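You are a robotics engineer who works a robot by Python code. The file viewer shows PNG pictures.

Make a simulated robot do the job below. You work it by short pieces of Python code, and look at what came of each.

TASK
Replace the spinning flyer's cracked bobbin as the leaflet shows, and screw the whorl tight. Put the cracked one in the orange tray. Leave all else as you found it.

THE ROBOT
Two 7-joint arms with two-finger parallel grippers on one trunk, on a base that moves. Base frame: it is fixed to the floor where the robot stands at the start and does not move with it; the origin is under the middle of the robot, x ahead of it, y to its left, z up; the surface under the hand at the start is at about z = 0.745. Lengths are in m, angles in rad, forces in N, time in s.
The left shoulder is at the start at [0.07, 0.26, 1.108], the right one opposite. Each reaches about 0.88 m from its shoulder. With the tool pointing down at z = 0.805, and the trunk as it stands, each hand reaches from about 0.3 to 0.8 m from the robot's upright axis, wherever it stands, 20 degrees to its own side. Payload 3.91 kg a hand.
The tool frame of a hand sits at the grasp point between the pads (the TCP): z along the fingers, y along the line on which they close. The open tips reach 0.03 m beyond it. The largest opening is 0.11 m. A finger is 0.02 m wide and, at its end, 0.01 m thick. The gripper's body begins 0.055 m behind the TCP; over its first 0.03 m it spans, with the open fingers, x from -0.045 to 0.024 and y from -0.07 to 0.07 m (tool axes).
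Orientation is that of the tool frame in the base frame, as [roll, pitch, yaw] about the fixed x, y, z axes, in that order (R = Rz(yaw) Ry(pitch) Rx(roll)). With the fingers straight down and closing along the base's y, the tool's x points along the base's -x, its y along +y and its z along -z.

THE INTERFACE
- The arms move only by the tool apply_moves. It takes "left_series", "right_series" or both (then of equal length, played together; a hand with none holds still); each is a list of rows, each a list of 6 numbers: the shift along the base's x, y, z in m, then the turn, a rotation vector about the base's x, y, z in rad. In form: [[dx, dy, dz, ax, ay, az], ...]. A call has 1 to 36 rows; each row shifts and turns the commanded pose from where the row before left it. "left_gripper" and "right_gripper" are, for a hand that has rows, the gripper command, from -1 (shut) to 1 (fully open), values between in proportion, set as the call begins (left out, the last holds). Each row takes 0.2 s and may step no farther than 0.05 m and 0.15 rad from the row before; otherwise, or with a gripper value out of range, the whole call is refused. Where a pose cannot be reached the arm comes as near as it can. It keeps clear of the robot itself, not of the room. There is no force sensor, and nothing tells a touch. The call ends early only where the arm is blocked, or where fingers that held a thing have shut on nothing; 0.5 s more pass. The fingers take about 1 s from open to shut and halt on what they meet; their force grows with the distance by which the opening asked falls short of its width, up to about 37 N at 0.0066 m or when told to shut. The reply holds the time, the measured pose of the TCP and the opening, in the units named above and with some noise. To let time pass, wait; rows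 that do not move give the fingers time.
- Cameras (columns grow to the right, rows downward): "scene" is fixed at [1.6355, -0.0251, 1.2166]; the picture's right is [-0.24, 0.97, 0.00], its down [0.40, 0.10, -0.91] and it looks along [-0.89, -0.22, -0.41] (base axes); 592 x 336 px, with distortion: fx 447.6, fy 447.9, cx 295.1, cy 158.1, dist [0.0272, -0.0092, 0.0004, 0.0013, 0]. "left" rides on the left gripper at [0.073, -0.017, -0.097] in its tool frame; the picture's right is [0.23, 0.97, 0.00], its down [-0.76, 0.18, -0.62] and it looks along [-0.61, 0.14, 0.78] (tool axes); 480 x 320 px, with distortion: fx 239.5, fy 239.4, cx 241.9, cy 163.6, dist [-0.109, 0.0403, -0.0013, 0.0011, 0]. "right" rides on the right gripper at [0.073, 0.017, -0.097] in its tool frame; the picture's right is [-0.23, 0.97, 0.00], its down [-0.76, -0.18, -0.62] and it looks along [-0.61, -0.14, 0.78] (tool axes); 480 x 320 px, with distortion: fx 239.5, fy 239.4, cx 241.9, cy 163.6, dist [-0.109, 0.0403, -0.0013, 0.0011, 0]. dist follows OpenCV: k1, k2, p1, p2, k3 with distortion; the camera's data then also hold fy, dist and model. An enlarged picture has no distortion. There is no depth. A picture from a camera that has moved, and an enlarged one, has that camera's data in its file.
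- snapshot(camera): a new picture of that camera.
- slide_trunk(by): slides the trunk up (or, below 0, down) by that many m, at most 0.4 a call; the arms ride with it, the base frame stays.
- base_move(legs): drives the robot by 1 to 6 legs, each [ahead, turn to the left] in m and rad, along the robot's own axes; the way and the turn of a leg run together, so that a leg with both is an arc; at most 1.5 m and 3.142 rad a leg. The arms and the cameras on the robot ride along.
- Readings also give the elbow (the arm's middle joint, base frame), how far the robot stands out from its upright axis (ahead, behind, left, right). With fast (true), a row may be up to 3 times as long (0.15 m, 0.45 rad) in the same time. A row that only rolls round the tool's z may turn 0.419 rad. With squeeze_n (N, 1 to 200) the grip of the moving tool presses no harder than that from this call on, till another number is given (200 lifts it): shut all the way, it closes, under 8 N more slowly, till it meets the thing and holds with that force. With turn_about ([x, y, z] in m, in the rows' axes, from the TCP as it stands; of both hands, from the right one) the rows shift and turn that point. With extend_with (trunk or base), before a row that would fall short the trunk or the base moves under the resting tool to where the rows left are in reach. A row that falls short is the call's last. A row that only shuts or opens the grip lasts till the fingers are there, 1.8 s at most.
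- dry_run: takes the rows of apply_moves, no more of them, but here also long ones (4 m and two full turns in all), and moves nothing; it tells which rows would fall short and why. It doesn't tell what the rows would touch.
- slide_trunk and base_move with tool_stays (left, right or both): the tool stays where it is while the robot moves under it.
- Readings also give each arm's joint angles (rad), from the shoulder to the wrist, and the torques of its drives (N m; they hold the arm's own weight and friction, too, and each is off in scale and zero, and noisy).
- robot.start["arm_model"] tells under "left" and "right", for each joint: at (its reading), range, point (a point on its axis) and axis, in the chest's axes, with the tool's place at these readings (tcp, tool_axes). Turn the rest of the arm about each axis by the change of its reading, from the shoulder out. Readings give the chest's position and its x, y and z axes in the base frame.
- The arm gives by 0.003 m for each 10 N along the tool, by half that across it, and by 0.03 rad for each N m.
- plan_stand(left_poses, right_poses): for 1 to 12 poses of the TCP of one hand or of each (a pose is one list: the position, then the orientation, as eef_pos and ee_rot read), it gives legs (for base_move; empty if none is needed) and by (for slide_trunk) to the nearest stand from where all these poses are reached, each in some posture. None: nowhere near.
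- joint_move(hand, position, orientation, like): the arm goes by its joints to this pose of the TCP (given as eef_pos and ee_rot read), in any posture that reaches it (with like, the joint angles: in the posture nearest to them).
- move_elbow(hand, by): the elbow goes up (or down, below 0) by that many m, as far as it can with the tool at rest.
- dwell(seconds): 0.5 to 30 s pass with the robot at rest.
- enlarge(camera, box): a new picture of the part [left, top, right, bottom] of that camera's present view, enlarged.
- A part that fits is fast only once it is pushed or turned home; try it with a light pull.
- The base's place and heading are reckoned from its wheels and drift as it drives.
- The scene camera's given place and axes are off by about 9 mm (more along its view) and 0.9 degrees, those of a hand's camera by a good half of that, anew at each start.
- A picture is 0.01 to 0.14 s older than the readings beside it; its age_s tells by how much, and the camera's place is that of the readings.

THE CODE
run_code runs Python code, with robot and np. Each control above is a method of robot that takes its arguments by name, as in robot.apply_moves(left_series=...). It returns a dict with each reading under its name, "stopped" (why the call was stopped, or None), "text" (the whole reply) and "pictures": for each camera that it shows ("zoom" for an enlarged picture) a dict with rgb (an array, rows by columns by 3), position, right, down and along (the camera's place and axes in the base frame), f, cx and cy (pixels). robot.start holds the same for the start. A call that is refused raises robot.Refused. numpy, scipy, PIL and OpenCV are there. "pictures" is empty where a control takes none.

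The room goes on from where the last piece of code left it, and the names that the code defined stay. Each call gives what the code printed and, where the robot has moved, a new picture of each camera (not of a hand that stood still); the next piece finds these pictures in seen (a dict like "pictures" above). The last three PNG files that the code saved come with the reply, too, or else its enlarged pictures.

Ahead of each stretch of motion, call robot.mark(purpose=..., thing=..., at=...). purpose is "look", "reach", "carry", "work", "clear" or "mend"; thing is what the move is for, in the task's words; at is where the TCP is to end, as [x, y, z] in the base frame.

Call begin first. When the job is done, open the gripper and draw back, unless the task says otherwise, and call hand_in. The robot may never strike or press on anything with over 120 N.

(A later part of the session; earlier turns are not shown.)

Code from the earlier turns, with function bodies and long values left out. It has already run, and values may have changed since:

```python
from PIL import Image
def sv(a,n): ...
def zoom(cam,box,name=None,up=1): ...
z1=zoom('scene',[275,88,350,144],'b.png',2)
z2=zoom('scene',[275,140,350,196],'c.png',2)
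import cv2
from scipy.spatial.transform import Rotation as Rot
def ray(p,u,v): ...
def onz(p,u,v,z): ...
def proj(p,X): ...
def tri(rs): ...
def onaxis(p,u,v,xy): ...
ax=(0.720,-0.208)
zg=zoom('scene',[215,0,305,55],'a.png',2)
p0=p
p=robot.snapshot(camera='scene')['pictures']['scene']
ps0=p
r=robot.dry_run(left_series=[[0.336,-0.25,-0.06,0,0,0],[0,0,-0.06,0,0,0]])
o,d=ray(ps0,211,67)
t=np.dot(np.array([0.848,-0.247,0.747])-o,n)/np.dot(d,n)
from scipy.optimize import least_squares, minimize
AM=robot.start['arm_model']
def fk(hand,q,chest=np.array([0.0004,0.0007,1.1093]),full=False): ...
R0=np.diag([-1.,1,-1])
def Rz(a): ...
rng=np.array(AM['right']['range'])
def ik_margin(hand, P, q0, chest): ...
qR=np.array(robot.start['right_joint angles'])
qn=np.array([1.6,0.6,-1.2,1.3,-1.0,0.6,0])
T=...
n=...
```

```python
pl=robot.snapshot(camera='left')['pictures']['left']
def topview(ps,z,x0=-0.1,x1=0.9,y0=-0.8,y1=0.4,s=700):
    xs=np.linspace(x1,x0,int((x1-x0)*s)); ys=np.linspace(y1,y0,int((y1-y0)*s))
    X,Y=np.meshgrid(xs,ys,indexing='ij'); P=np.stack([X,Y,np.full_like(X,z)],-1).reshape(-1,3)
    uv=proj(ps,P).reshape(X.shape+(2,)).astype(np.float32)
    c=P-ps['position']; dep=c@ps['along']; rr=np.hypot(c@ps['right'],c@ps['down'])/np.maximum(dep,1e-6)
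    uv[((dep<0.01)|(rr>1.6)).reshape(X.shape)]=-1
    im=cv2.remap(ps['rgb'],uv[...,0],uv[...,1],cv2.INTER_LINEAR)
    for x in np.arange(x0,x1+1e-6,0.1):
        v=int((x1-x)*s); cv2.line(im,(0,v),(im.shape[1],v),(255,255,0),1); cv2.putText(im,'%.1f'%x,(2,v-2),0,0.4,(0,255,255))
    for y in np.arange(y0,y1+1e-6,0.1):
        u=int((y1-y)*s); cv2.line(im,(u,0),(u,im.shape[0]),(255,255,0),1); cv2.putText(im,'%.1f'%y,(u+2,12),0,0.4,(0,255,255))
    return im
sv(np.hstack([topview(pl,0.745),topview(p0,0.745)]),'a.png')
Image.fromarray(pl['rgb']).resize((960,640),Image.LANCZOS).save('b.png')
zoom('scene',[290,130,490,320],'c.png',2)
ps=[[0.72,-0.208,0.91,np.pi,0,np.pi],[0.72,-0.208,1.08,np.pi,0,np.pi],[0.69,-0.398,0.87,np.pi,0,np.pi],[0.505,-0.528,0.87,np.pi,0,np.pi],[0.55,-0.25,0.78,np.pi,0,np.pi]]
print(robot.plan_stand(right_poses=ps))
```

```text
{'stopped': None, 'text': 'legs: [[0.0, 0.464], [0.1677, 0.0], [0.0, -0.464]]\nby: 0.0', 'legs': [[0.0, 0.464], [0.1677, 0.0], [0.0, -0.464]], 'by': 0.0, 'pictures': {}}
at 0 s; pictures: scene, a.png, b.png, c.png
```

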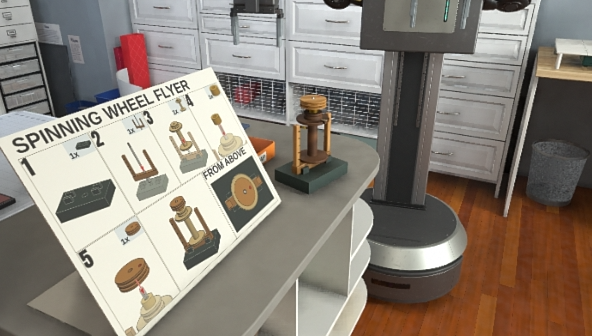

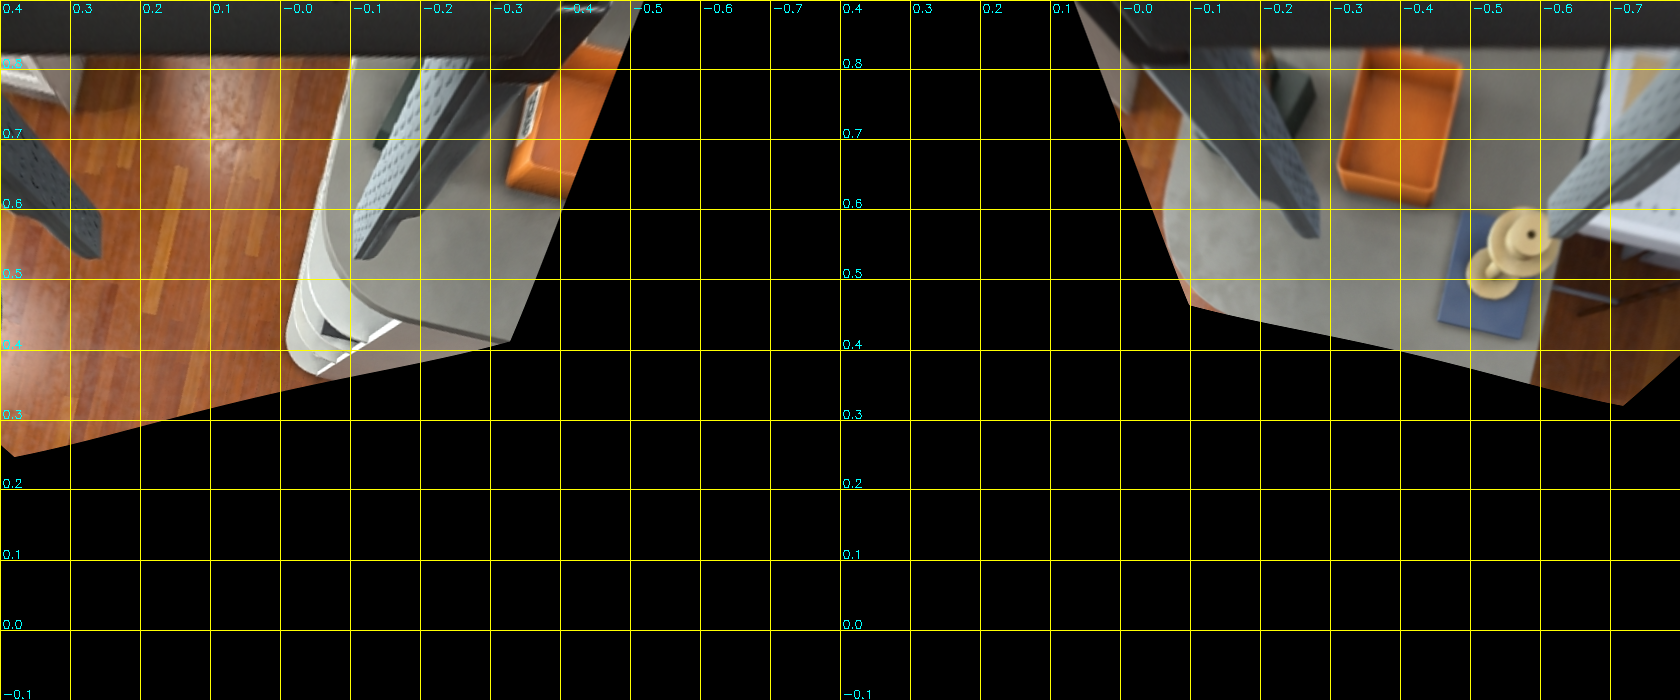

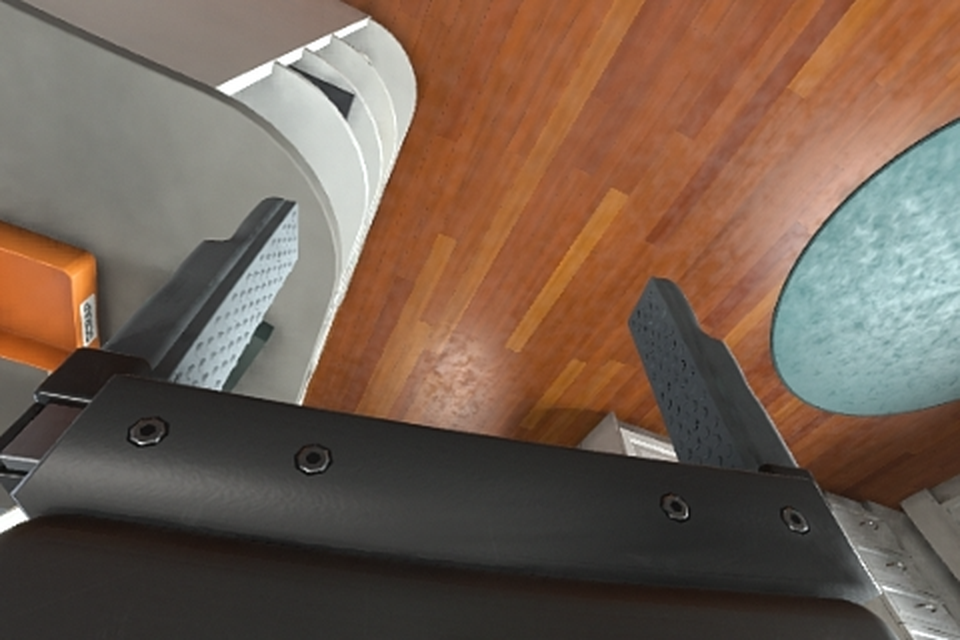

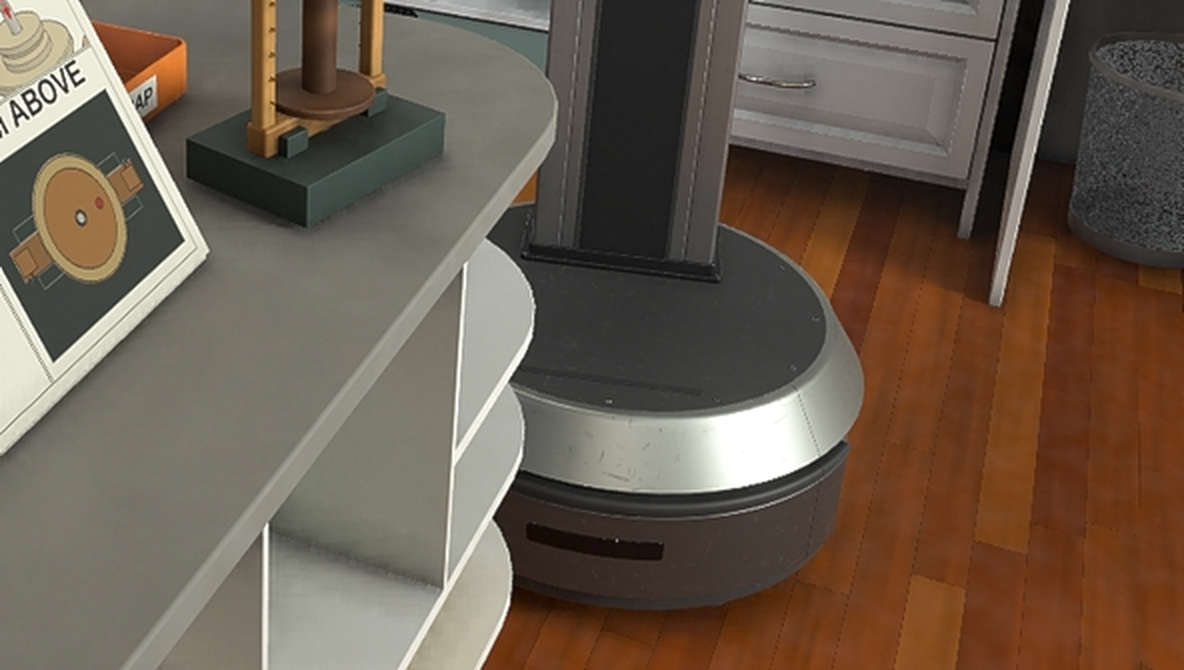

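```python
def tochest(P,b): return Rz(-b[2])@(np.array(P)-np.array([b[0],b[1],0]))
b=(0.108,0.007,0.123); ch=np.array([0,0,1.1093+0.11])
T['pre']=(0.66,-0.225,1.06); T['wh']=(0.72,-0.208,0.95)
for n,P in T.items():
    s,e2=ik_margin('right',tochest(P,b),np.array([1.8,0.4,-2.2,1.5,-1.1,0.3,0]),ch)
    p,R=fk('right',np.r_[s[:6],0],ch); yaw=Rot.from_matrix(Rz(b[2])@R@R0.T).as_rotvec()[2]
    print(n,s.round(2),round(e2,4),'q7 for yaw0',round(yaw,2))
    if n=='pre': qpre=np.r_[s[:6],2.7]
for s in np.linspace(0,1,9):
    p,R,pts,_=fk('right',qR+(qpre-qR)*s,ch,True); print((Rz(b[2])@p+[b[0],b[1],0]).round(3),R[:,2].round(2),(Rz(b[2])@pts[3]+[b[0],b[1],0]).round(2))
```

```text
fl_lo [ 1.79  0.5  -2.18  1.5  -1.08  0.22  0.39] 0.0 q7 for yaw0 2.69
fl_hi [ 2.14  0.47 -2.27  1.55 -1.17  0.51  0.3 ] 0.0 q7 for yaw0 2.7
tray [ 1.72  0.9  -2.18  1.48 -1.08  0.14  0.38] 0.0 q7 for yaw0 2.28
new [ 1.98  1.52 -2.33  1.89 -1.23 -0.09  0.23] 0.0 q7 for yaw0 2.04
set [ 1.45  0.76 -2.12  1.99 -1.02 -0.32  0.45] 0.0 q7 for yaw0 2.85
pre [ 2.2   0.6  -2.25  1.84 -1.15  0.41  0.32] 0.0 q7 for yaw0 2.85
wh [ 1.88  0.5  -2.2   1.53 -1.1   0.29  0.36] 0.0 q7 for yaw0 2.71
[ 0.607 -0.353  1.126] [ 0. -0. -1.] [ 0.4  -0.47  1.46]
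[ 0.573 -0.452  1.126] [ 0.11  0.11 -0.99] [ 0.31 -0.54  1.43]
[ 0.543 -0.487  1.078] [ 0.19  0.28 -0.94] [ 0.26 -0.59  1.35]
[ 0.542 -0.456  1.016] [ 0.21  0.47 -0.86] [ 0.26 -0.62  1.27]
[ 0.563 -0.38   0.974] [ 0.14  0.62 -0.77] [ 0.31 -0.61  1.2 ]
[ 0.586 -0.29   0.963] [ 0.01  0.66 -0.75] [ 0.39 -0.58  1.18]
[ 0.604 -0.222  0.975] [-0.1   0.57 -0.81] [ 0.46 -0.53  1.21]
[ 0.626 -0.198  1.003] [-0.12  0.34 -0.93] [ 0.51 -0.46  1.29]
[ 0.66  -0.225  1.06 ] [ 0.  0. -1.] [ 0.51 -0.4   1.4 ]
at 0 s; pictures: none, as the robot has not moved
```

```python
LOG=[]
def show(r):
    global S
    S=r; LOG.append({k:v for k,v in r.items() if k!='pictures'})
    R=Rot.from_euler('xyz',r['right_ee_rot']).as_matrix()
    print('t',r['t'],'stop',r['stopped'],'pos',r['right_eef_pos'],'z-axis',R[:2,2].round(4),'yaw',round(float(np.arctan2(-R[1,0],-R[0,0])),4),'w',r['right_grip_width'])
    print('   q',r['right_joint angles'],'tau',r['right_joint torques'],'chest',r['chest position'])
    return r
robot.mark(purpose="reach",thing="whorl",at=[0.72,-0.208,0.945])
show(robot.slide_trunk(by=0.11))
r=show(robot.base_move(legs=[[0.11,0.12]])); print(r['text'])
```

```text
t 2.0 stop None pos [0.4504, -0.4192, 1.1241] z-axis [ 0.001  -0.0006] yaw -0.0006 w 0.1101
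   q [-0.49, 2.388, 0.452, 1.976, -1.079, 0.555, 2.508] tau [12.55, 10.92, 7.07, -3.93, -0.15, 0.1, -0.12] chest [0.0008, -0.0011, 1.2185]
t 3.9 stop None pos [0.6061, -0.3532, 1.1245] z-axis [0.0019 0.0008] yaw 0.1216 w 0.1101
   q [-0.49, 2.389, 0.452, 1.976, -1.079, 0.557, 2.508] tau [12.12, 10.0, 7.04, -3.72, -0.01, -0.09, -0.09] chest [0.1073, 0.0059, 1.2182]
t: 3.9
left_eef_pos: [0.4844, 0.0954, 1.1777]
left_ee_rot: [-3.141, 0.002, -3.017]
left_grip_width: 0.1102
left_joint angles: [2.169, 0.155, -1.485, 2.002, -1.461, 0.609, -2.805]
left_joint torques: [16.76, 3.63, 6.15, -3.12, 0.06, -0.32, 0.01]
left_elbow: [0.4545, 0.3393, 1.4343]
right_eef_pos: [0.6061, -0.3532, 1.1245]
right_ee_rot: [3.141, 0.002, -3.02]
right_grip_width: 0.1101
right_joint angles: [-0.49, 2.389, 0.452, 1.976, -1.079, 0.557, 2.508]
right_joint torques: [12.12, 10.0, 7.04, -3.72, -0.01, -0.09, -0.09]
right_elbow: [0.4002, -0.4693, 1.455]
trunk travel left (down, up): [-0.728, 0.212]
robot x, y, heading: [0.1063, 0.0093, 0.122]
stands out: [0.502, 0.284, 0.352, 0.593]
chest position: [0.1073, 0.0059, 1.2182]
chest axes: [[0.9926, 0.1212, 0.002], [-0.1212, 0.9926, 0.0005], [-0.0019, -0.0007, 1.0]]
at 4 s; pictures: scene, right, left
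```

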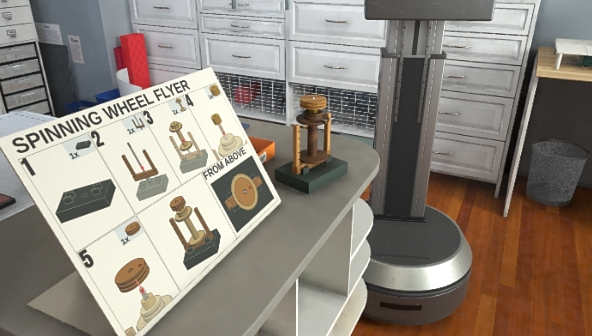

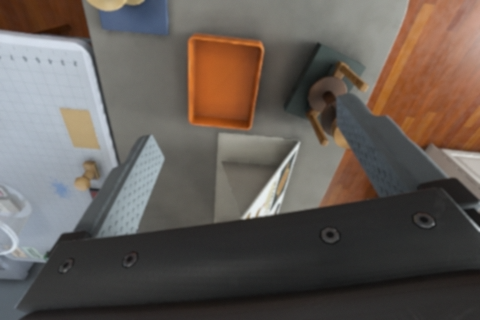

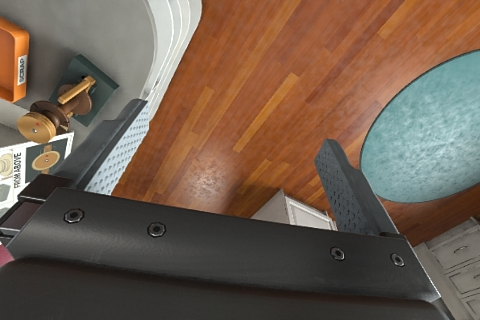

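```python
V={}
def keep(n,cam,box,name=None,up=2):
    z=zoom(cam,box,name,up); z['S']={k:v for k,v in S.items() if k!='pictures'}; z['cam']=cam; V[n]=z; return z
keep('r1','right',[180,25,380,155],'a.png')
keep('l1','left',[0,50,135,150],'b.png')
r=show(robot.joint_move(hand='right',position=[0.66,-0.225,1.08],orientation=[np.pi,0,np.pi+0.1],like=[2.2,0.6,-2.25,1.84,-1.15,0.41,2.75]))
keep('r2','right',[170,40,350,200],'c.png')
```

```text
t 9.6 stop None pos [0.6599, -0.225, 1.0804] z-axis [-0.0001  0.0006] yaw 0.0976 w 0.1101
   q [2.236, 0.597, -2.234, 1.838, -1.183, 0.452, 2.742] tau [16.3, -3.75, 7.86, -3.54, -0.14, 0.09, -0.13] chest [0.1101, 0.007, 1.2179]
at 10 s; pictures: scene, right, a.png, b.png, c.png
```

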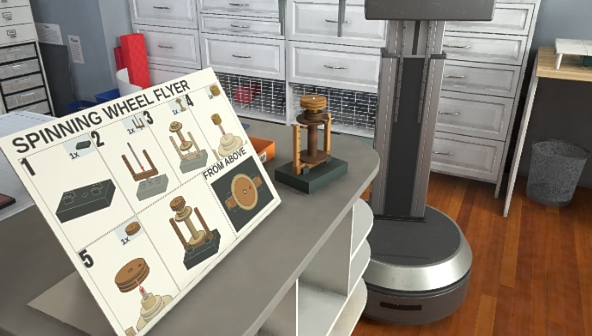

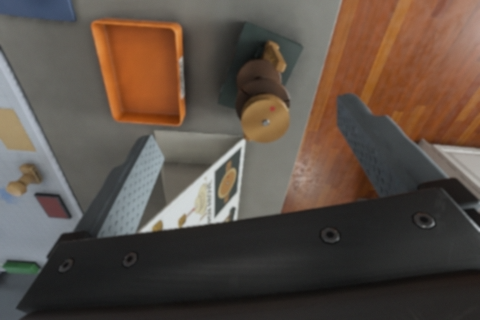

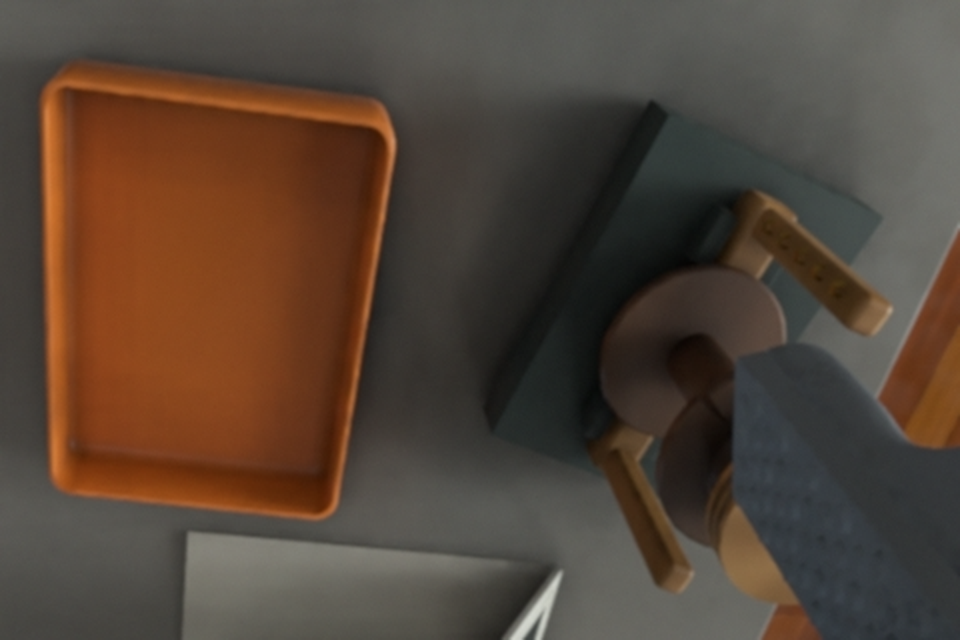

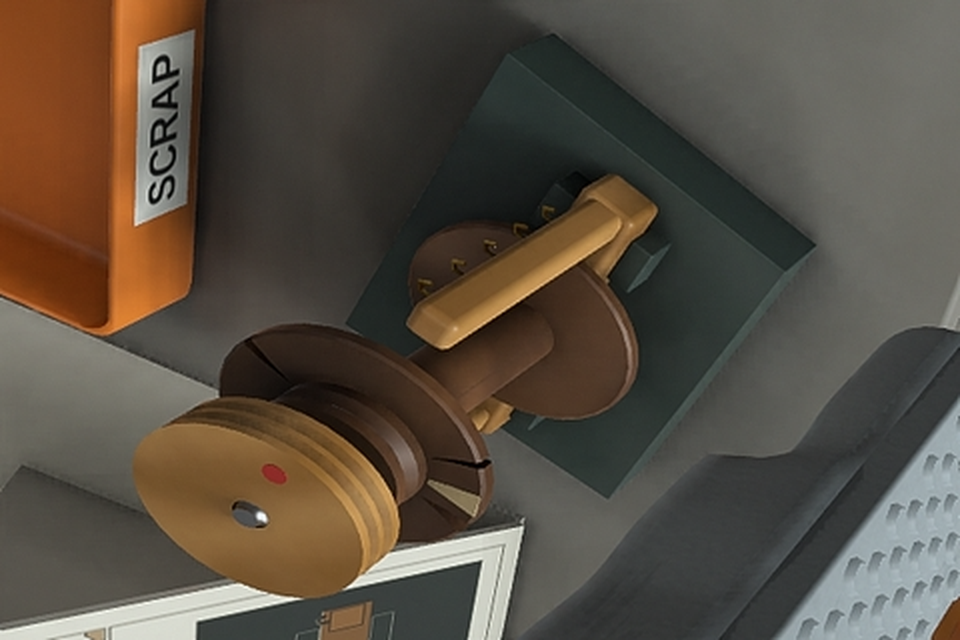

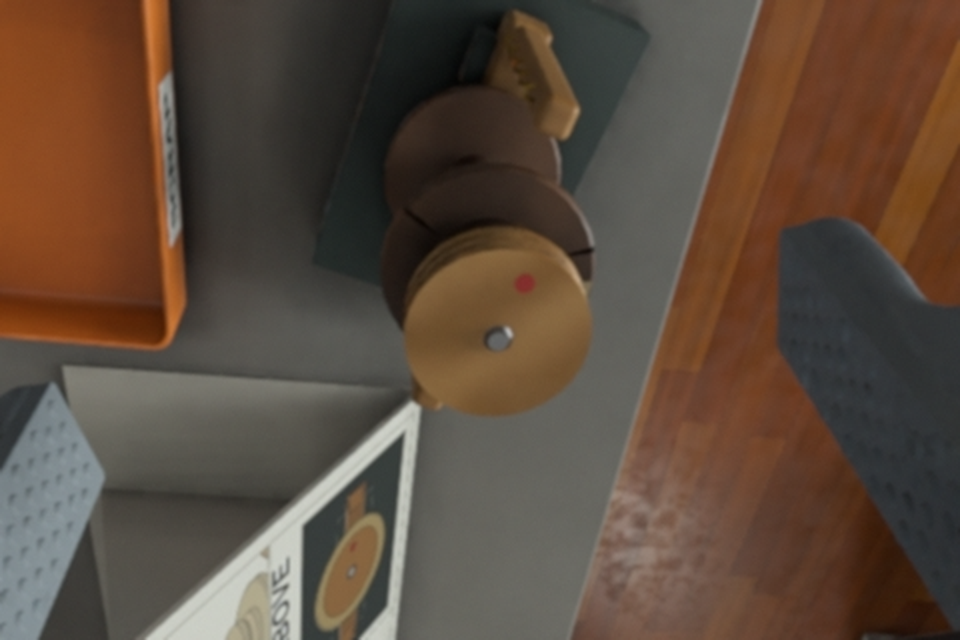

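```python
print(tri([ray(V['r2'],498/2,339/2),ray(V['l1'],246/2,516/2),ray(z1,599/2,114/2)]))
print(tri([ray(V['r2'],498/2,339/2),ray(V['l1'],246/2,516/2)]))
print('dot',tri([ray(V['r2'],525/2,284/2),ray(V['l1'],274/2,473/2),ray(z1,666/2,101/2)]))
keep('r2b','right',[80,10,310,150],'a.png',3)
keep('fL','right',[120,120,190,175],'b.png')
keep('fR','right',[315,82,385,140],'c.png')
```

```text
(array([ 0.7216, -0.2051,  0.9378]), [np.float64(0.0024451278725445926), np.float64(0.003632429369145333), np.float64(0.00309050532679774)])
(array([ 0.7233, -0.2044,  0.9344]), [np.float64(0.0024383132807127244), np.float64(0.0024383132807126538)])
dot (array([ 0.7055, -0.1962,  0.9364]), [np.float64(0.002080932578840603), np.float64(0.003292403123944749), np.float64(0.0027224653342164343)])
at 10 s; pictures: a.png, b.png, c.png
```

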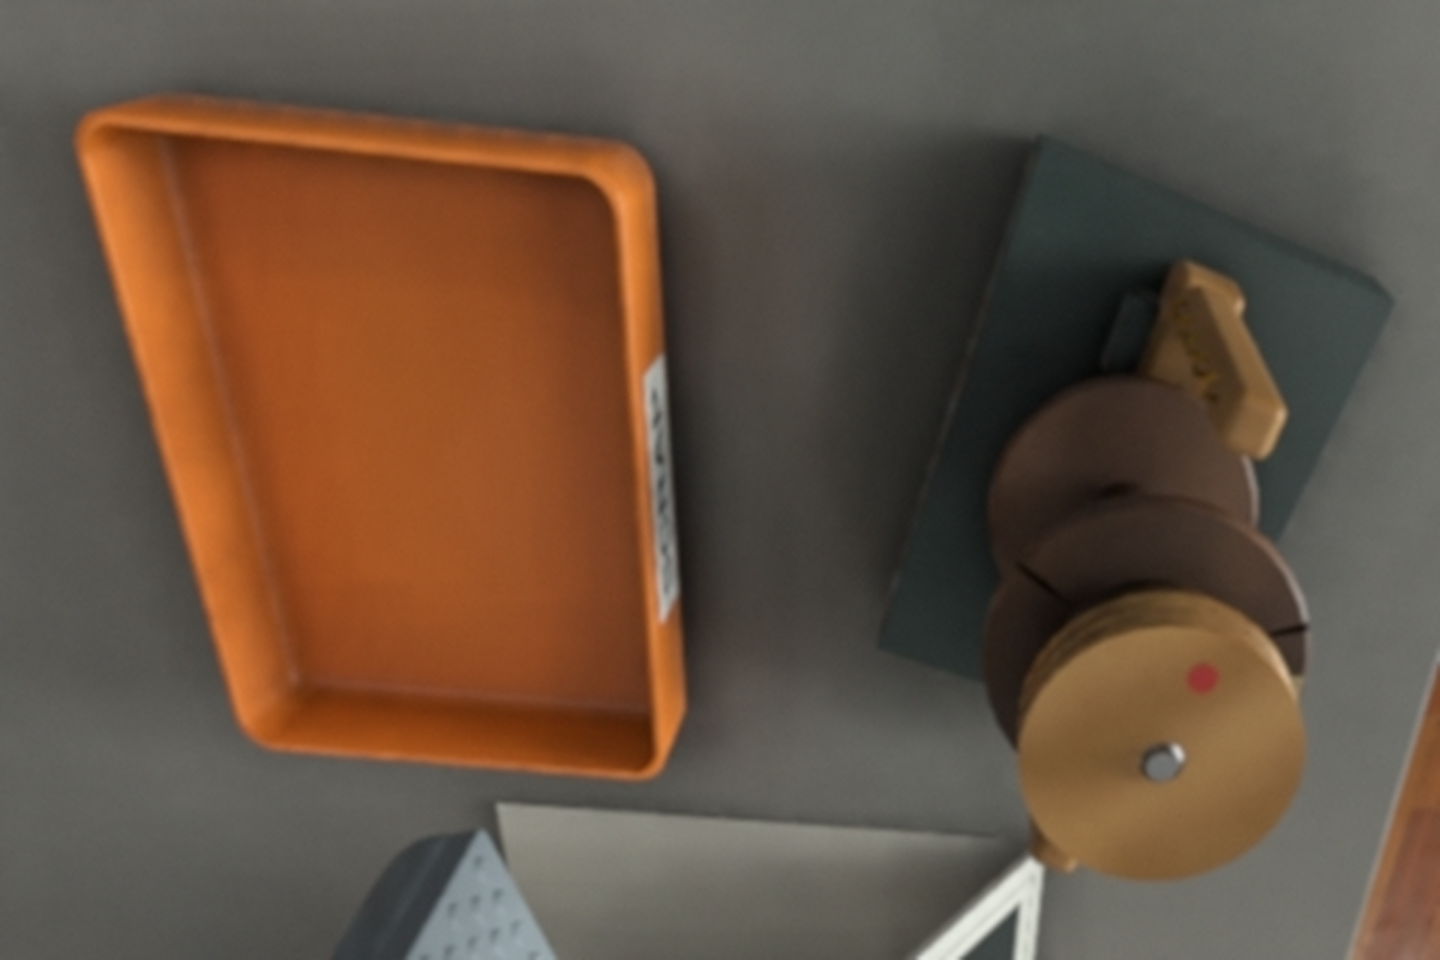

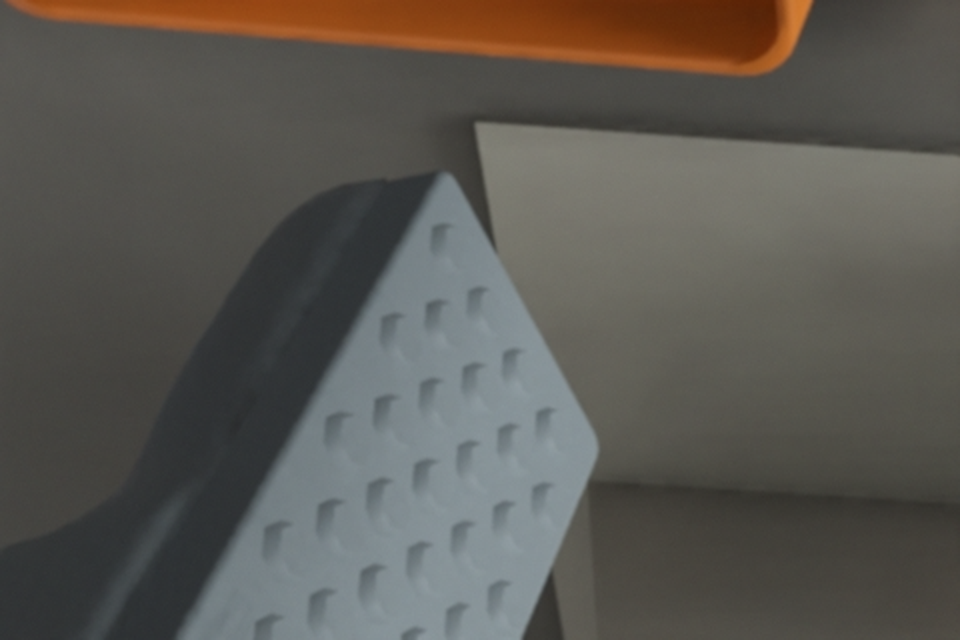

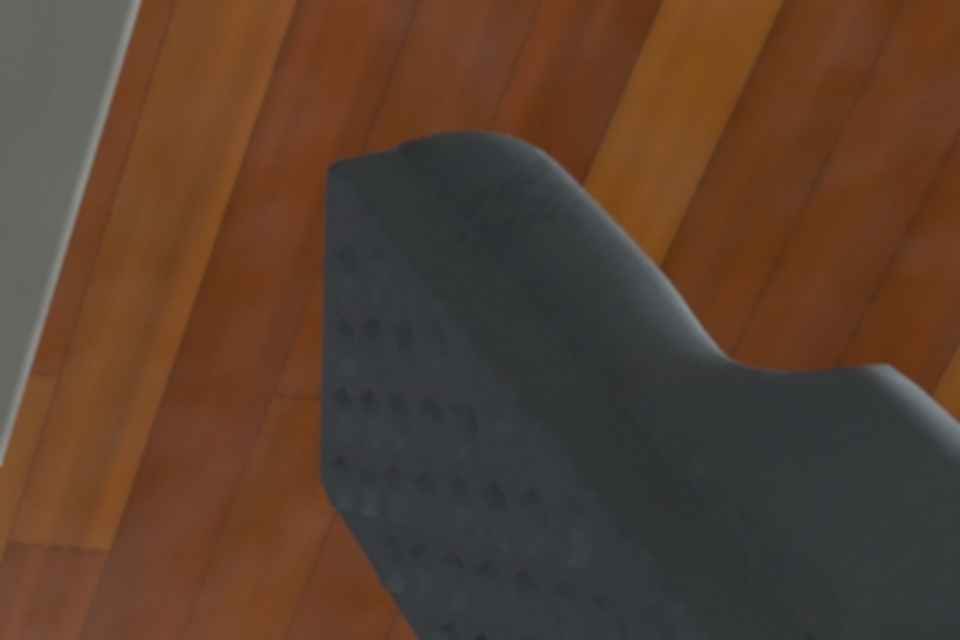

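```python
CP=np.array([0.66,-0.225,1.08]); CY=0.1   # commanded position and yaw
from scipy.ndimage import gaussian_filter1d
def path(wps,v=0.16,w=0.62,blend=0.015,nmin=2):
    # wps: [x,y,z,yaw]; rounded corners, eased ends
    W=np.array([np.r_[CP,CY]]+[np.array(p,float) for p in wps])
    d=np.diff(W,axis=0); L=np.maximum(np.maximum(np.linalg.norm(d[:,:3],axis=1),np.abs(d[:,3])*v/w),1e-6); s=np.r_[0,np.cumsum(L)]
    ds=0.0005; pad=4*blend if len(wps)>1 else 0
    ss=np.linspace(-pad,s[-1]+pad,max(int((s[-1]+2*pad)/ds),20)); D=np.stack([np.interp(ss,s,W[:,i]) for i in range(4)],1)
    if pad: D=gaussian_filter1d(D,blend/ds,axis=0,mode='nearest')
    D[0]=W[0];D[-1]=W[-1]
    dd=np.diff(D,axis=0); c=np.r_[0,np.cumsum(np.maximum(np.linalg.norm(dd[:,:3],axis=1),np.abs(dd[:,3])*v/w)+1e-12)]
    n=nmin
    while True:
        k=np.arange(n); pr=np.minimum(1,np.minimum((k+1)/3,(n-k)/3.5))
        if c[-1]*pr.max()/pr.sum()<=v*0.2: break
        n+=1
    u=np.r_[0,np.cumsum(pr)]/pr.sum()*c[-1]
    Q=np.stack([np.interp(u,c,D[:,i]) for i in range(4)],1); dq=np.diff(Q,axis=0)
    return [[float(a[0]),float(a[1]),float(a[2]),0,0,float(a[3])] for a in dq]
def play(rows,g=None,**kw):
    global CP,CY
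    for i in range(0,len(rows),36):
        a=dict(right_series=rows[i:i+36],**kw)
        if g is not None: a['right_gripper']=float(g)
        r=robot.apply_moves(**a)
        t=np.sum(rows[i:i+36],axis=0); CP=CP+t[:3]; CY+=t[5]
        show(r); print('   cmd',CP,round(CY,4))
        if r['stopped']: print(r['text']); raise RuntimeError('stopped')
    return r
def go(*wps,g=None,v=0.16,blend=0.015,**kw): return play(path(wps,v=v,blend=blend),g,**kw)
def gw(w): return 2*w/0.11-1
robot.mark(purpose="reach",thing="whorl",at=[0.721,-0.206,0.948])
go([0.721,-0.206,1.01,0.0],[0.721,-0.206,0.982,-0.05],g=gw(0.075))
keep('r3','right',[140,40,340,175],'a.png')
keep('s3','scene',[268,62,358,118],'b.png')
keep('l3','left',[0,90,100,190],'c.png')
```

```text
t 11.5 stop None pos [0.7204, -0.2061, 0.9819] z-axis [-0.0049  0.0028] yaw -0.0486 w 0.075
   q [1.925, 0.513, -2.15, 1.545, -1.18, 0.321, 2.744] tau [19.41, -0.59, 8.35, -2.34, 0.0, -0.06, -0.08] chest [0.1102, 0.0069, 1.2178]
   cmd [ 0.721 -0.206  0.982] -0.05
at 12 s; pictures: scene, right, a.png, b.png, c.png
```

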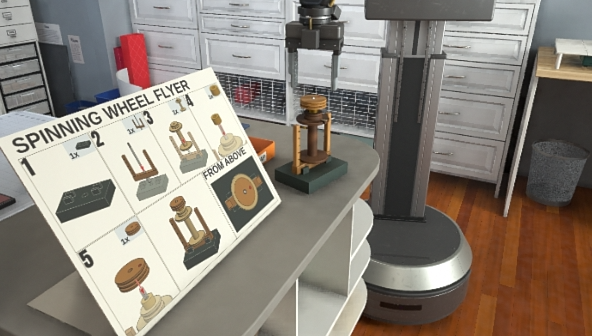

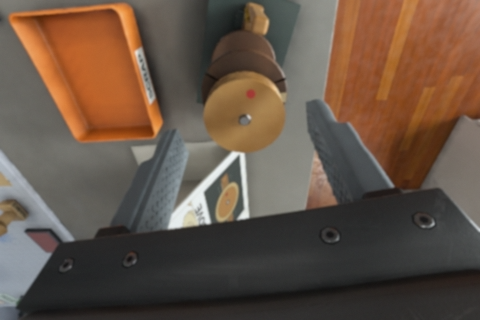

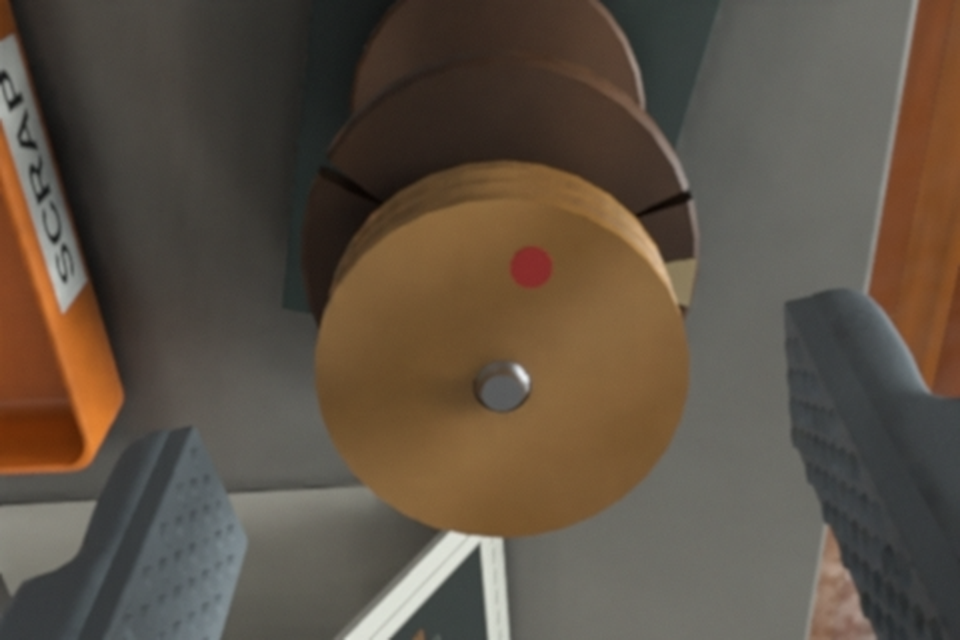

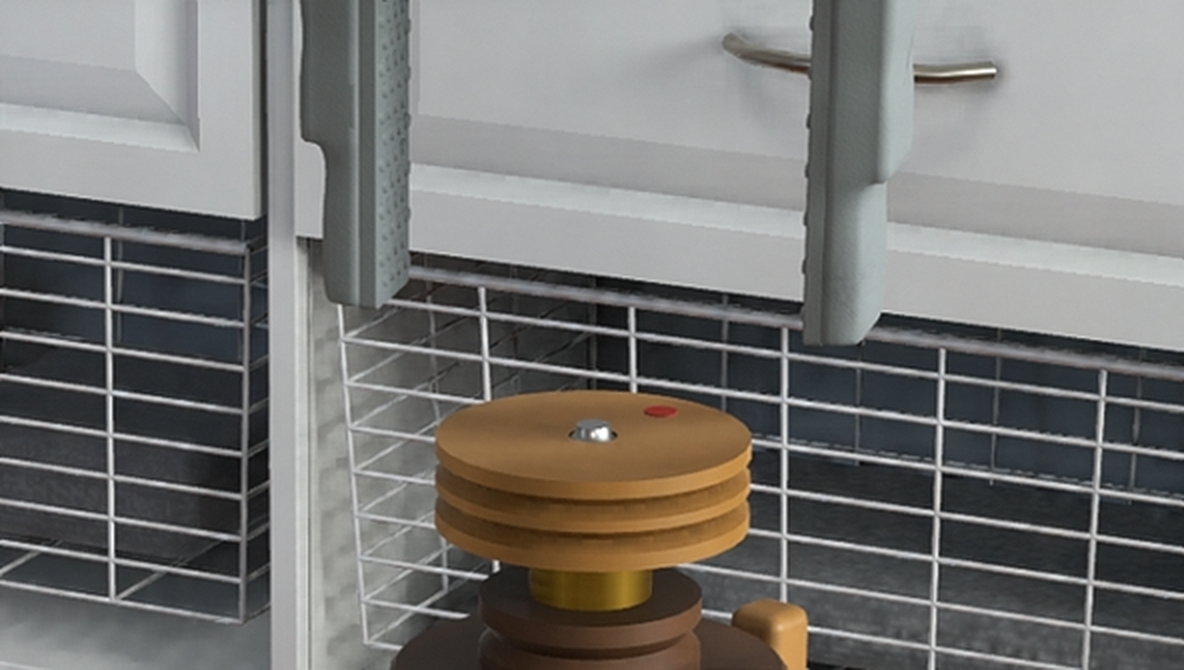

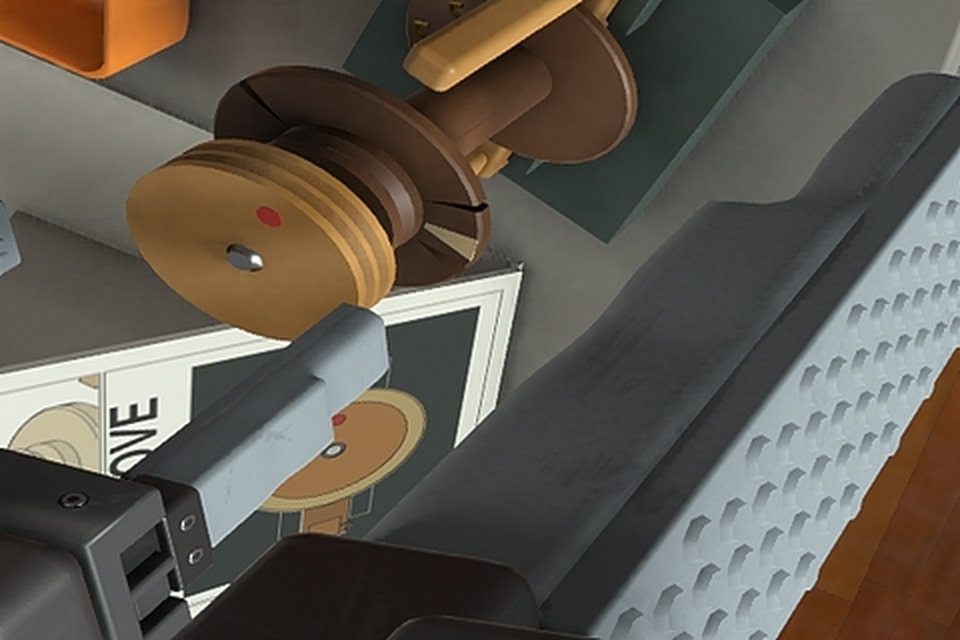

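```python
def toolpose(s,h='right'): return np.array(s[h+'_eef_pos']),Rot.from_euler('xyz',s[h+'_ee_rot']).as_matrix()
def corr(p,c):
    M=np.stack([p['right'],p['down'],p['along']],1); M2=M@Rot.from_rotvec(c[3:6]).as_matrix()
    q=dict(p); q.update(position=p['position']+M@c[:3],right=M2[:,0],down=M2[:,1],along=M2[:,2]); return q
OB=[('r2','tip',498/2,339/2),('r2','dot',525/2,284/2),('r3','tip',502/2,390/2),('r3','dot',531/2,267.5/2),('s3','tip',592/2,423/2),('s3','dot',660/2,412/2),
 ('l3','tip',240/2,259/2),('l3','dot',268.5/2,216.5/2),('l1','tip',246/2,516/2),('l1','dot',274/2,473/2),
 ('r2b','A',879/3,647/3),('r1','A',494/2,432/2),('r3','A',283/2,308/2),('l1','A',346/2,324/2),('l3','A',343/2,67/2),('z2','A',139/2,350/2),
 ('z2','B',548/2,514/2),('l1','B',609/2,498/2),('l3','B',608/2,242/2),
 ('z2','C',1015/2,265/2),('l1','C',784/2,272/2),('r2b','C',1394/3,300/3),('r1','C',883/2,217/2),
 ('l1','D',508/2,55/2),('r2b','D',1043/3,145/3),('r1','D',668/2,114/2),
 ('r1','E',188/2,532/2),('r2b','E',497/3,803/3),('fL','E',475/2,122/2),('l1','E',22/2,465/2),('l3','E',14/2,211/2)]
FO=[('fL',1,-1,447/2,168/2),('fL',-1,-1,602/2,450/2),('fR',1,1,329/2,165/2),('fR',-1,1,321/2,487/2),
 ('r3',1,-1,191/2,426/2),('r3',-1,-1,249/2,543/2),('r3',1,1,784/2,302/2),('r3',-1,1,793/2,437/2),
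 ('s3',-1,-1,378/2,307/2),('s3',1,-1,409/2,279/2),('s3',-1,1,803/2,343/2)]
z2['cam']='scene'; z2['S']=V['s3']['S']; V['z2']=z2
def bundle():
    global CAL,PTS,FP
    names=sorted({o[1] for o in OB}); X0=[tri([ray(V[o[0]],o[2],o[3]) for o in OB if o[1]==n])[0] for n in names]
    keys=sorted({(V[o[0]]['cam'],V[o[0]]['S']['t']) for o in OB if V[o[0]]['cam']!='scene'})
    ci=dict(right=0,left=6,scene=12); n0=21; n1=n0+3*len(names)
    def res(x):
        out=[]
        for v,n,u,w in OB:
            p=V[v]; c=x[ci[p['cam']]:ci[p['cam']]+6].copy()
            if p['cam']!='scene': k=n1+6*keys.index((p['cam'],p['S']['t'])); c+=x[k:k+6]
            i=n0+3*names.index(n); out+=list((proj(corr(p,c),x[i:i+3])[0]-[u-.25,w-.25])/0.7)
        for v,sx,sy,u,w in FO:
            p=V[v]; P,R=toolpose(p['S']); c=x[ci[p['cam']]:ci[p['cam']]+6]
            X=P+R@[sx*(0.01+x[18]),sy*(p['S']['right_grip_width']/2+x[19]),0.03+x[20]]
            out+=list((proj(corr(p,c),X)[0]-[u-.25,w-.25])/(2.0 if v in('fL','fR') else 1.0))
        out+=list(x[:21]/np.r_[[.004]*3,[.007]*3,[.004]*3,[.007]*3,[.008]*3,[.012]*3,.001,.0007,.001])
        out+=list((x[n1:].reshape(-1,6)/np.r_[[.0003]*3,[.001]*3]).ravel())
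        return np.array(out)
    s=least_squares(res,np.r_[np.zeros(21),np.ravel(X0),np.zeros(6*len(keys))],x_scale=0.001); x=s.x
    sd=np.sqrt(np.diag(np.linalg.inv(s.jac.T@s.jac)))
    CAL={c:x[i:i+6] for c,i in ci.items()}; FP=x[18:21]; PTS={n:x[n0+3*i:n0+3*i+3] for i,n in enumerate(names)}
    print('cost',s.cost,CAL,FP)
    for i,n in enumerate(names): print(n,PTS[n],sd[n0+3*i:n0+3*i+3])
    print(s.fun[:2*len(OB)+2*len(FO)].round(1))
def cal(p,cam=None): return corr(p,CAL[cam or p['cam']])
bundle()
for n in('r1','r2','r3'):
    P,R=toolpose(V[n]['S']); print(R.T@(V[n]['position']-P),R.T@V[n]['along'])
```

```text
cost 2212.920761313899 {'right': array([-0.0018, -0.0036,  0.0007, -0.0265,  0.0077, -0.0143]), 'left': array([-0.0152,  0.0543,  0.0294,  0.0215, -0.0341,  0.1469]), 'scene': array([-0.0234, -0.0266,  0.0072, -0.0351,  0.0236,  0.0154])} [0.     0.0011 0.0009]
A [ 0.7625 -0.2844  0.7689] [0.0008 0.0007 0.0015]
B [ 0.8055 -0.2003  0.7686] [0.001  0.0007 0.0014]
C [ 0.6948 -0.1279  0.7699] [0.0008 0.0007 0.0015]
D [ 0.6498 -0.2162  0.7508] [0.0009 0.0007 0.0017]
E [ 0.843  -0.4379  0.7323] [0.0015 0.0015 0.0023]
dot [ 0.7097 -0.1969  0.9292] [0.0004 0.0002 0.001 ]
tip [ 0.7252 -0.2061  0.9316] [0.0004 0.0002 0.001 ]
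[ -3.8  -6.   -2.3  -5.3  -1.1   1.2   3.1   5.8   1.9  -0.6   0.   -0.8
   0.1   1.6  -1.   -4.5   1.5   2.7   0.9  -2.6  -7.4 -18.6  -3.5 -14.
  -3.9 -14.   -3.8  23.8  -4.8  22.9   3.9   3.3  -4.4  -2.5   4.9   0.1
   4.4  -0.9  -0.6   0.9  -1.2 -10.4   2.4   5.1   3.3   6.   -1.1   1.3
   3.7  -0.9  -2.7  -0.9  -1.4   8.2   1.5   4.2   4.2  11.3  -0.9 -16.1
   1.  -17.8   0.6  -1.    0.5  -0.7   4.    5.6   1.8   5.9   0.5  -5.8
  -1.9  -5.6  -2.5  -0.4  -3.7  -0.1  -0.8   1.5  -2.   -1.1   1.5  -0.7]
[ 0.0727  0.0169 -0.0981] [-0.6074 -0.1431  0.7814]
[ 0.0734  0.0165 -0.0957] [-0.607  -0.1383  0.7826]
[ 0.0731  0.018  -0.0978] [-0.6075 -0.1417  0.7816]
at 12 s; pictures: none, as the robot has not moved
```

```python
al=np.array([-0.6073,-0.1414,0.7818]); al/=np.linalg.norm(al); ri=np.array([-0.2268,0.9739,0]); ri-=al*(ri@al); ri/=np.linalg.norm(ri); MT=np.stack([ri,np.cross(al,ri),al],1); CT=np.array([0.073,0.017,-0.097])
def camtool(p):
    M=np.stack([p['right'],p['down'],p['along']],1); R=Rot.from_matrix(M@MT.T).as_matrix(); return p['position']-R@CT,R
for n in('r1','r2','fL','r3'):
    P,R=camtool(V[n]); print(n,P,R[:,2],np.arctan2(-R[1,0],-R[0,0]),V[n]['S']['right_eef_pos'])
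for i in range(3):
    p=robot.snapshot(camera='right')['pictures']['right']; print(p['position'],p['along'])
for n in('l1','l3'): print({k:v for k,v in V[n].items() if k not in('rgb','S')})
OB=[o for o in OB if not(o[0][0]=='l' and o[1] in 'AE')]
bundle()
```

```text
r1 [ 0.6065 -0.3534  1.1257] [ 0.0025  0.0003 -1.    ] 0.11966551050451658 [0.6061, -0.3532, 1.1245]
r2 [ 0.6594 -0.2252  1.079 ] [-0.0009  0.0044 -1.    ] 0.09778806389751422 [0.6599, -0.225, 1.0804]
fL [ 0.6594 -0.2252  1.079 ] [-0.0009  0.0044 -1.    ] 0.09778806389751422 [0.6599, -0.225, 1.0804]
r3 [ 0.7203 -0.2051  0.9827] [-0.0047  0.0022 -1.    ] -0.04827332321207049 [0.7204, -0.2061, 0.9819]
[ 0.6487 -0.1848  1.0801] [ 0.5961 -0.1688 -0.785 ]
[ 0.6487 -0.1848  1.0801] [ 0.5961 -0.1688 -0.785 ]
[ 0.6487 -0.1848  1.0801] [ 0.5961 -0.1688 -0.785 ]
{'position': array([0.4146, 0.069 , 1.2743]), 'right': array([-0.3434,  0.9392,  0.0002]), 'down': array([0.7341, 0.2683, 0.6239]), 'along': array([ 0.5859,  0.2145, -0.7815]), 'f': 706.3, 'cx': 782.9, 'cy': 360.6, 'age_s': 0.04, 'cam': 'left'}
{'position': array([0.417 , 0.0705, 1.2726]), 'right': array([-0.3432,  0.9393, -0.0001]), 'down': array([0.7354, 0.2688, 0.6219]), 'along': array([ 0.5842,  0.2133, -0.7831]), 'f': 708.6, 'cx': 785.5, 'cy': 234.3, 'age_s': 0.013, 'cam': 'left'}
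cost 69.80079222639681 {'right': array([-0.0014, -0.0007,  0.0008, -0.0094,  0.0037, -0.0024]), 'left': array([ 0.0044,  0.0015, -0.0051,  0.0043, -0.0003,  0.0026]), 'scene': array([ 0.0049,  0.0053,  0.0124, -0.0012, -0.0033, -0.004 ])} [-0.0001  0.0011  0.0002]
A [ 0.7651 -0.2822  0.7733] [0.0009 0.0008 0.0015]
B [ 0.8101 -0.1944  0.7727] [0.001  0.0007 0.0014]
C [ 0.6873 -0.1292  0.7731] [0.0009 0.0007 0.0015]
D [ 0.641  -0.2171  0.7723] [0.0009 0.0007 0.0017]
E [ 0.8183 -0.4311  0.7454] [0.0019 0.0016 0.003 ]
dot [ 0.7089 -0.1972  0.9306] [0.0004 0.0003 0.001 ]
tip [ 0.7253 -0.206   0.9324] [0.0004 0.0003 0.001 ]
[ 0.4  0.8 -0.  -0.4 -0.7 -0.3 -0.5  0.4  1.   0.6  0.2 -0.3 -0.5  0.3
  0.1 -0.4 -0.3  0.3  0.6  0.3 -0.3 -0.  -1.9  0.6  1.2 -0.6  0.2 -0.3
  0.   0.  -0.2 -0.3  0.1  0.3 -0.4 -0.1  0.2  0.   0.7  0.5 -0.2 -0.6
  0.1 -0.5 -0.4  1.1  0.6 -0.5  0.  -0.7 -0.   0.3 -0.   0.1  0.9  2.7
  1.   2.6  3.   1.8  2.4  2.2  0.6 -3.6 -1.6 -3.7 -3.3 -2.4 -3.4 -2.1
 -1.   0.4 -0.6 -0.   0.  -0.4]
at 12 s; pictures: none, as the robot has not moved
```

```python
def bundle(pr=True):
    global CAL,PTS,FP
    names=sorted({o[1] for o in OB}); X0=[tri([ray(V[o[0]],o[2],o[3]) for o in OB if o[1]==n])[0] for n in names]
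    used=[V[o[0]] for o in OB]+[V[o[0]] for o in FO]
    kr=sorted({p['S']['t'] for p in used}); kl=sorted({p['S']['t'] for p in used if p['cam']=='left'})
    base={}
    for t in kr:
        ps=[p for p in V.values() if p['S']['t']==t]; P,R=toolpose(ps[0]['S']); rr=[p for p in ps if p['cam']=='right']
        if rr:
            P2,R2=camtool(rr[0]); P=(P+P2)/2; R=Rot.from_matrix([R,R2]).mean().as_matrix()
        base[t]=(P,R)
    ci=dict(right=0,left=6,scene=12); n0=21; n1=n0+3*len(names); n2=n1+6*len(kr)
    def tp(x,t):
        k=n1+6*kr.index(t); return base[t][0]+x[k:k+3],Rot.from_rotvec(x[k+3:k+6]).as_matrix()@base[t][1]
    def cam(x,p):
        c=x[ci[p['cam']]:ci[p['cam']]+6].copy()
        if p['cam']=='right':
            P,R=tp(x,p['S']['t']); M=R@MT; p=dict(p,position=P+R@CT,right=M[:,0],down=M[:,1],along=M[:,2])
        if p['cam']=='left': k=n2+6*kl.index(p['S']['t']); c+=x[k:k+6]
        return corr(p,c)
    def res(x):
        out=[]; C={v:cam(x,V[v]) for v in {o[0] for o in OB+FO}}
        for v,n,u,w in OB:
            i=n0+3*names.index(n); out+=list((proj(C[v],x[i:i+3])[0]-[u-.25,w-.25])/0.6)
        for v,sx,sy,u,w in FO:
            p=V[v]; P,R=tp(x,p['S']['t'])
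            X=P+R@[sx*(0.01+x[18]),sy*(p['S']['right_grip_width']/2+x[19]),0.03+x[20]]
            out+=list((proj(C[v],X)[0]-[u-.25,w-.25])/(1.5 if v in('fL','fR') else 0.8))
        out+=list(x[:21]/np.r_[[.004]*3,[.007]*3,[.004]*3,[.007]*3,[.008]*3,[.012]*3,.001,.0007,.001])
        out+=list((x[n1:n2].reshape(-1,6)/np.r_[[.00036]*3,[.0014]*3]).ravel())+list((x[n2:].reshape(-1,6)/np.r_[[.0005]*3,[.002]*3]).ravel())
        return np.array(out)
    s=least_squares(res,np.r_[np.zeros(21),np.ravel(X0),np.zeros(6*len(kr)+6*len(kl))],x_scale=0.001); x=s.x
    sd=np.sqrt(np.diag(np.linalg.inv(s.jac.T@s.jac)))
    CAL={c:x[i:i+6] for c,i in ci.items()}; FP=x[18:21]; PTS={n:x[n0+3*i:n0+3*i+3] for i,n in enumerate(names)}
    print('cost',s.cost,CAL,FP)
    for i,n in enumerate(names): print(n,PTS[n],sd[n0+3*i:n0+3*i+3])
    if pr: print(s.fun[:2*len(OB)+2*len(FO)].round(1))
bundle()
z1['cam']='scene'; ax=PTS['tip'][:2]
for n,(u,v) in dict(tip=(599,114),whorl_top=(600,125),whorl_bot=(598,210),pulley_top=(596,284),flange_top=(595,360),flange_bot=(595,383)).items():
    print(n,onaxis(cal(z1),u/2,v/2,ax))
for n,(u,v) in dict(lowflange_top=(588,178),lowflange_bot=(588,203),base_top=(585,305)).items():
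    print(n,onaxis(cal(z2),u/2,v/2,ax))
print('stand centre',np.mean([PTS[k] for k in 'ABCD'],0))
```

```text
cost 18.95801117033808 {'right': array([-0.0011, -0.0015,  0.002 , -0.01  ,  0.0038, -0.0006]), 'left': array([ 0.0033,  0.0011, -0.0037,  0.0033, -0.0009,  0.0034]), 'scene': array([ 0.0057,  0.0021,  0.018 , -0.0031, -0.0035, -0.004 ])} [-0.0002  0.0007 -0.0001]
A [ 0.7644 -0.2813  0.7746] [0.0009 0.0008 0.0015]
B [ 0.8091 -0.1941  0.7742] [0.001  0.0007 0.0014]
C [ 0.6871 -0.1292  0.7744] [0.0009 0.0007 0.0015]
D [ 0.6411 -0.2167  0.7733] [0.0009 0.0007 0.0017]
E [ 0.8168 -0.4294  0.7476] [0.0018 0.0014 0.0028]
dot [ 0.7084 -0.1969  0.931 ] [0.0004 0.0003 0.0011]
tip [ 0.7247 -0.2057  0.9329] [0.0004 0.0003 0.001 ]
[ 0.4  0.4 -0.1 -0.7 -0.7 -0.  -0.3  0.4  1.1  0.7 -0.1 -0.4 -0.4  0.2
  0.2 -0.4 -0.4  0.1  0.6  0.4 -0.  -0.3 -1.7  1.   0.6 -0.5  0.4 -0.2
 -0.  -0.  -0.2 -0.3  0.2  0.3 -0.5  0.1 -0.1  0.1  0.9  0.3  0.1 -0.5
  0.2 -0.5 -0.7  1.   0.7 -0.4  0.  -0.3 -0.   0.3 -0.  -0.  -0.6  0.4
 -0.5  0.   0.3 -0.6  0.  -0.1  2.3 -0.4 -0.2 -0.4 -0.1  0.  -0.3  0.6
 -0.7  0.4 -0.2 -0.2 -0.3 -0.5]
tip (array([ 0.7247, -0.2057,  0.9328]), np.float64(0.9532048269857105))
whorl_top (array([ 0.7246, -0.2055,  0.9308]), np.float64(0.9537840593444653))
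whorl_bot (array([ 0.7246, -0.2056,  0.9151]), np.float64(0.958434181680161))
pulley_top (array([ 0.7246, -0.2057,  0.9013]), np.float64(0.9627271609142544))
flange_top (array([ 0.7246, -0.2056,  0.887 ]), np.float64(0.9673773684634356))
flange_bot (array([ 0.7246, -0.2055,  0.8826]), np.float64(0.9688335022567597))
lowflange_top (array([ 0.7246, -0.2053,  0.8005]), np.float64(0.9993598756153168))
lowflange_bot (array([ 0.7245, -0.2052,  0.7954]), np.float64(1.001455214028995))
base_top (array([ 0.7246, -0.2054,  0.7742]), np.float64(1.0103312465457108))
stand centre [ 0.7254 -0.2053  0.7741]
at 12 s; pictures: none, as the robot has not moved
```

```python
AX=np.array([0.7248,-0.2057])
robot.mark(purpose="reach",thing="whorl",at=[*AX,0.9465])
go([*AX,0.9465,-0.15],v=0.1)
keep('r4','right',[140,60,340,195])
play([[0]*6],g=-1,squeeze_n=25)
keep('r5','right',[140,60,340,195],'a.png')
keep('s5','scene',[275,88,350,144],'b.png')
keep('s5b','scene',[275,140,350,196],'c.png')
```

```text
t 12.4 stop None pos [0.7248, -0.2065, 0.9469] z-axis [0.0014 0.0024] yaw -0.1486 w 0.075
   q [1.817, 0.522, -2.086, 1.497, -1.194, 0.239, 2.806] tau [19.54, -0.14, 8.31, -2.23, -0.05, -0.03, -0.16] chest [0.1099, 0.0068, 1.2182]
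   cmd [ 0.7248 -0.2057  0.9465] -0.15
t 14.5 stop None pos [0.7248, -0.2069, 0.9471] z-axis [-0.0003  0.0047] yaw -0.1486 w 0.0538
   q [1.819, 0.525, -2.084, 1.499, -1.196, 0.241, 2.806] tau [21.61, 0.14, 8.8, -2.06, -0.18, 0.12, -0.11] chest [0.1105, 0.007, 1.2181]
   cmd [ 0.7248 -0.2057  0.9465] -0.15
at 15 s; pictures: scene, right, a.png, b.png, c.png
```

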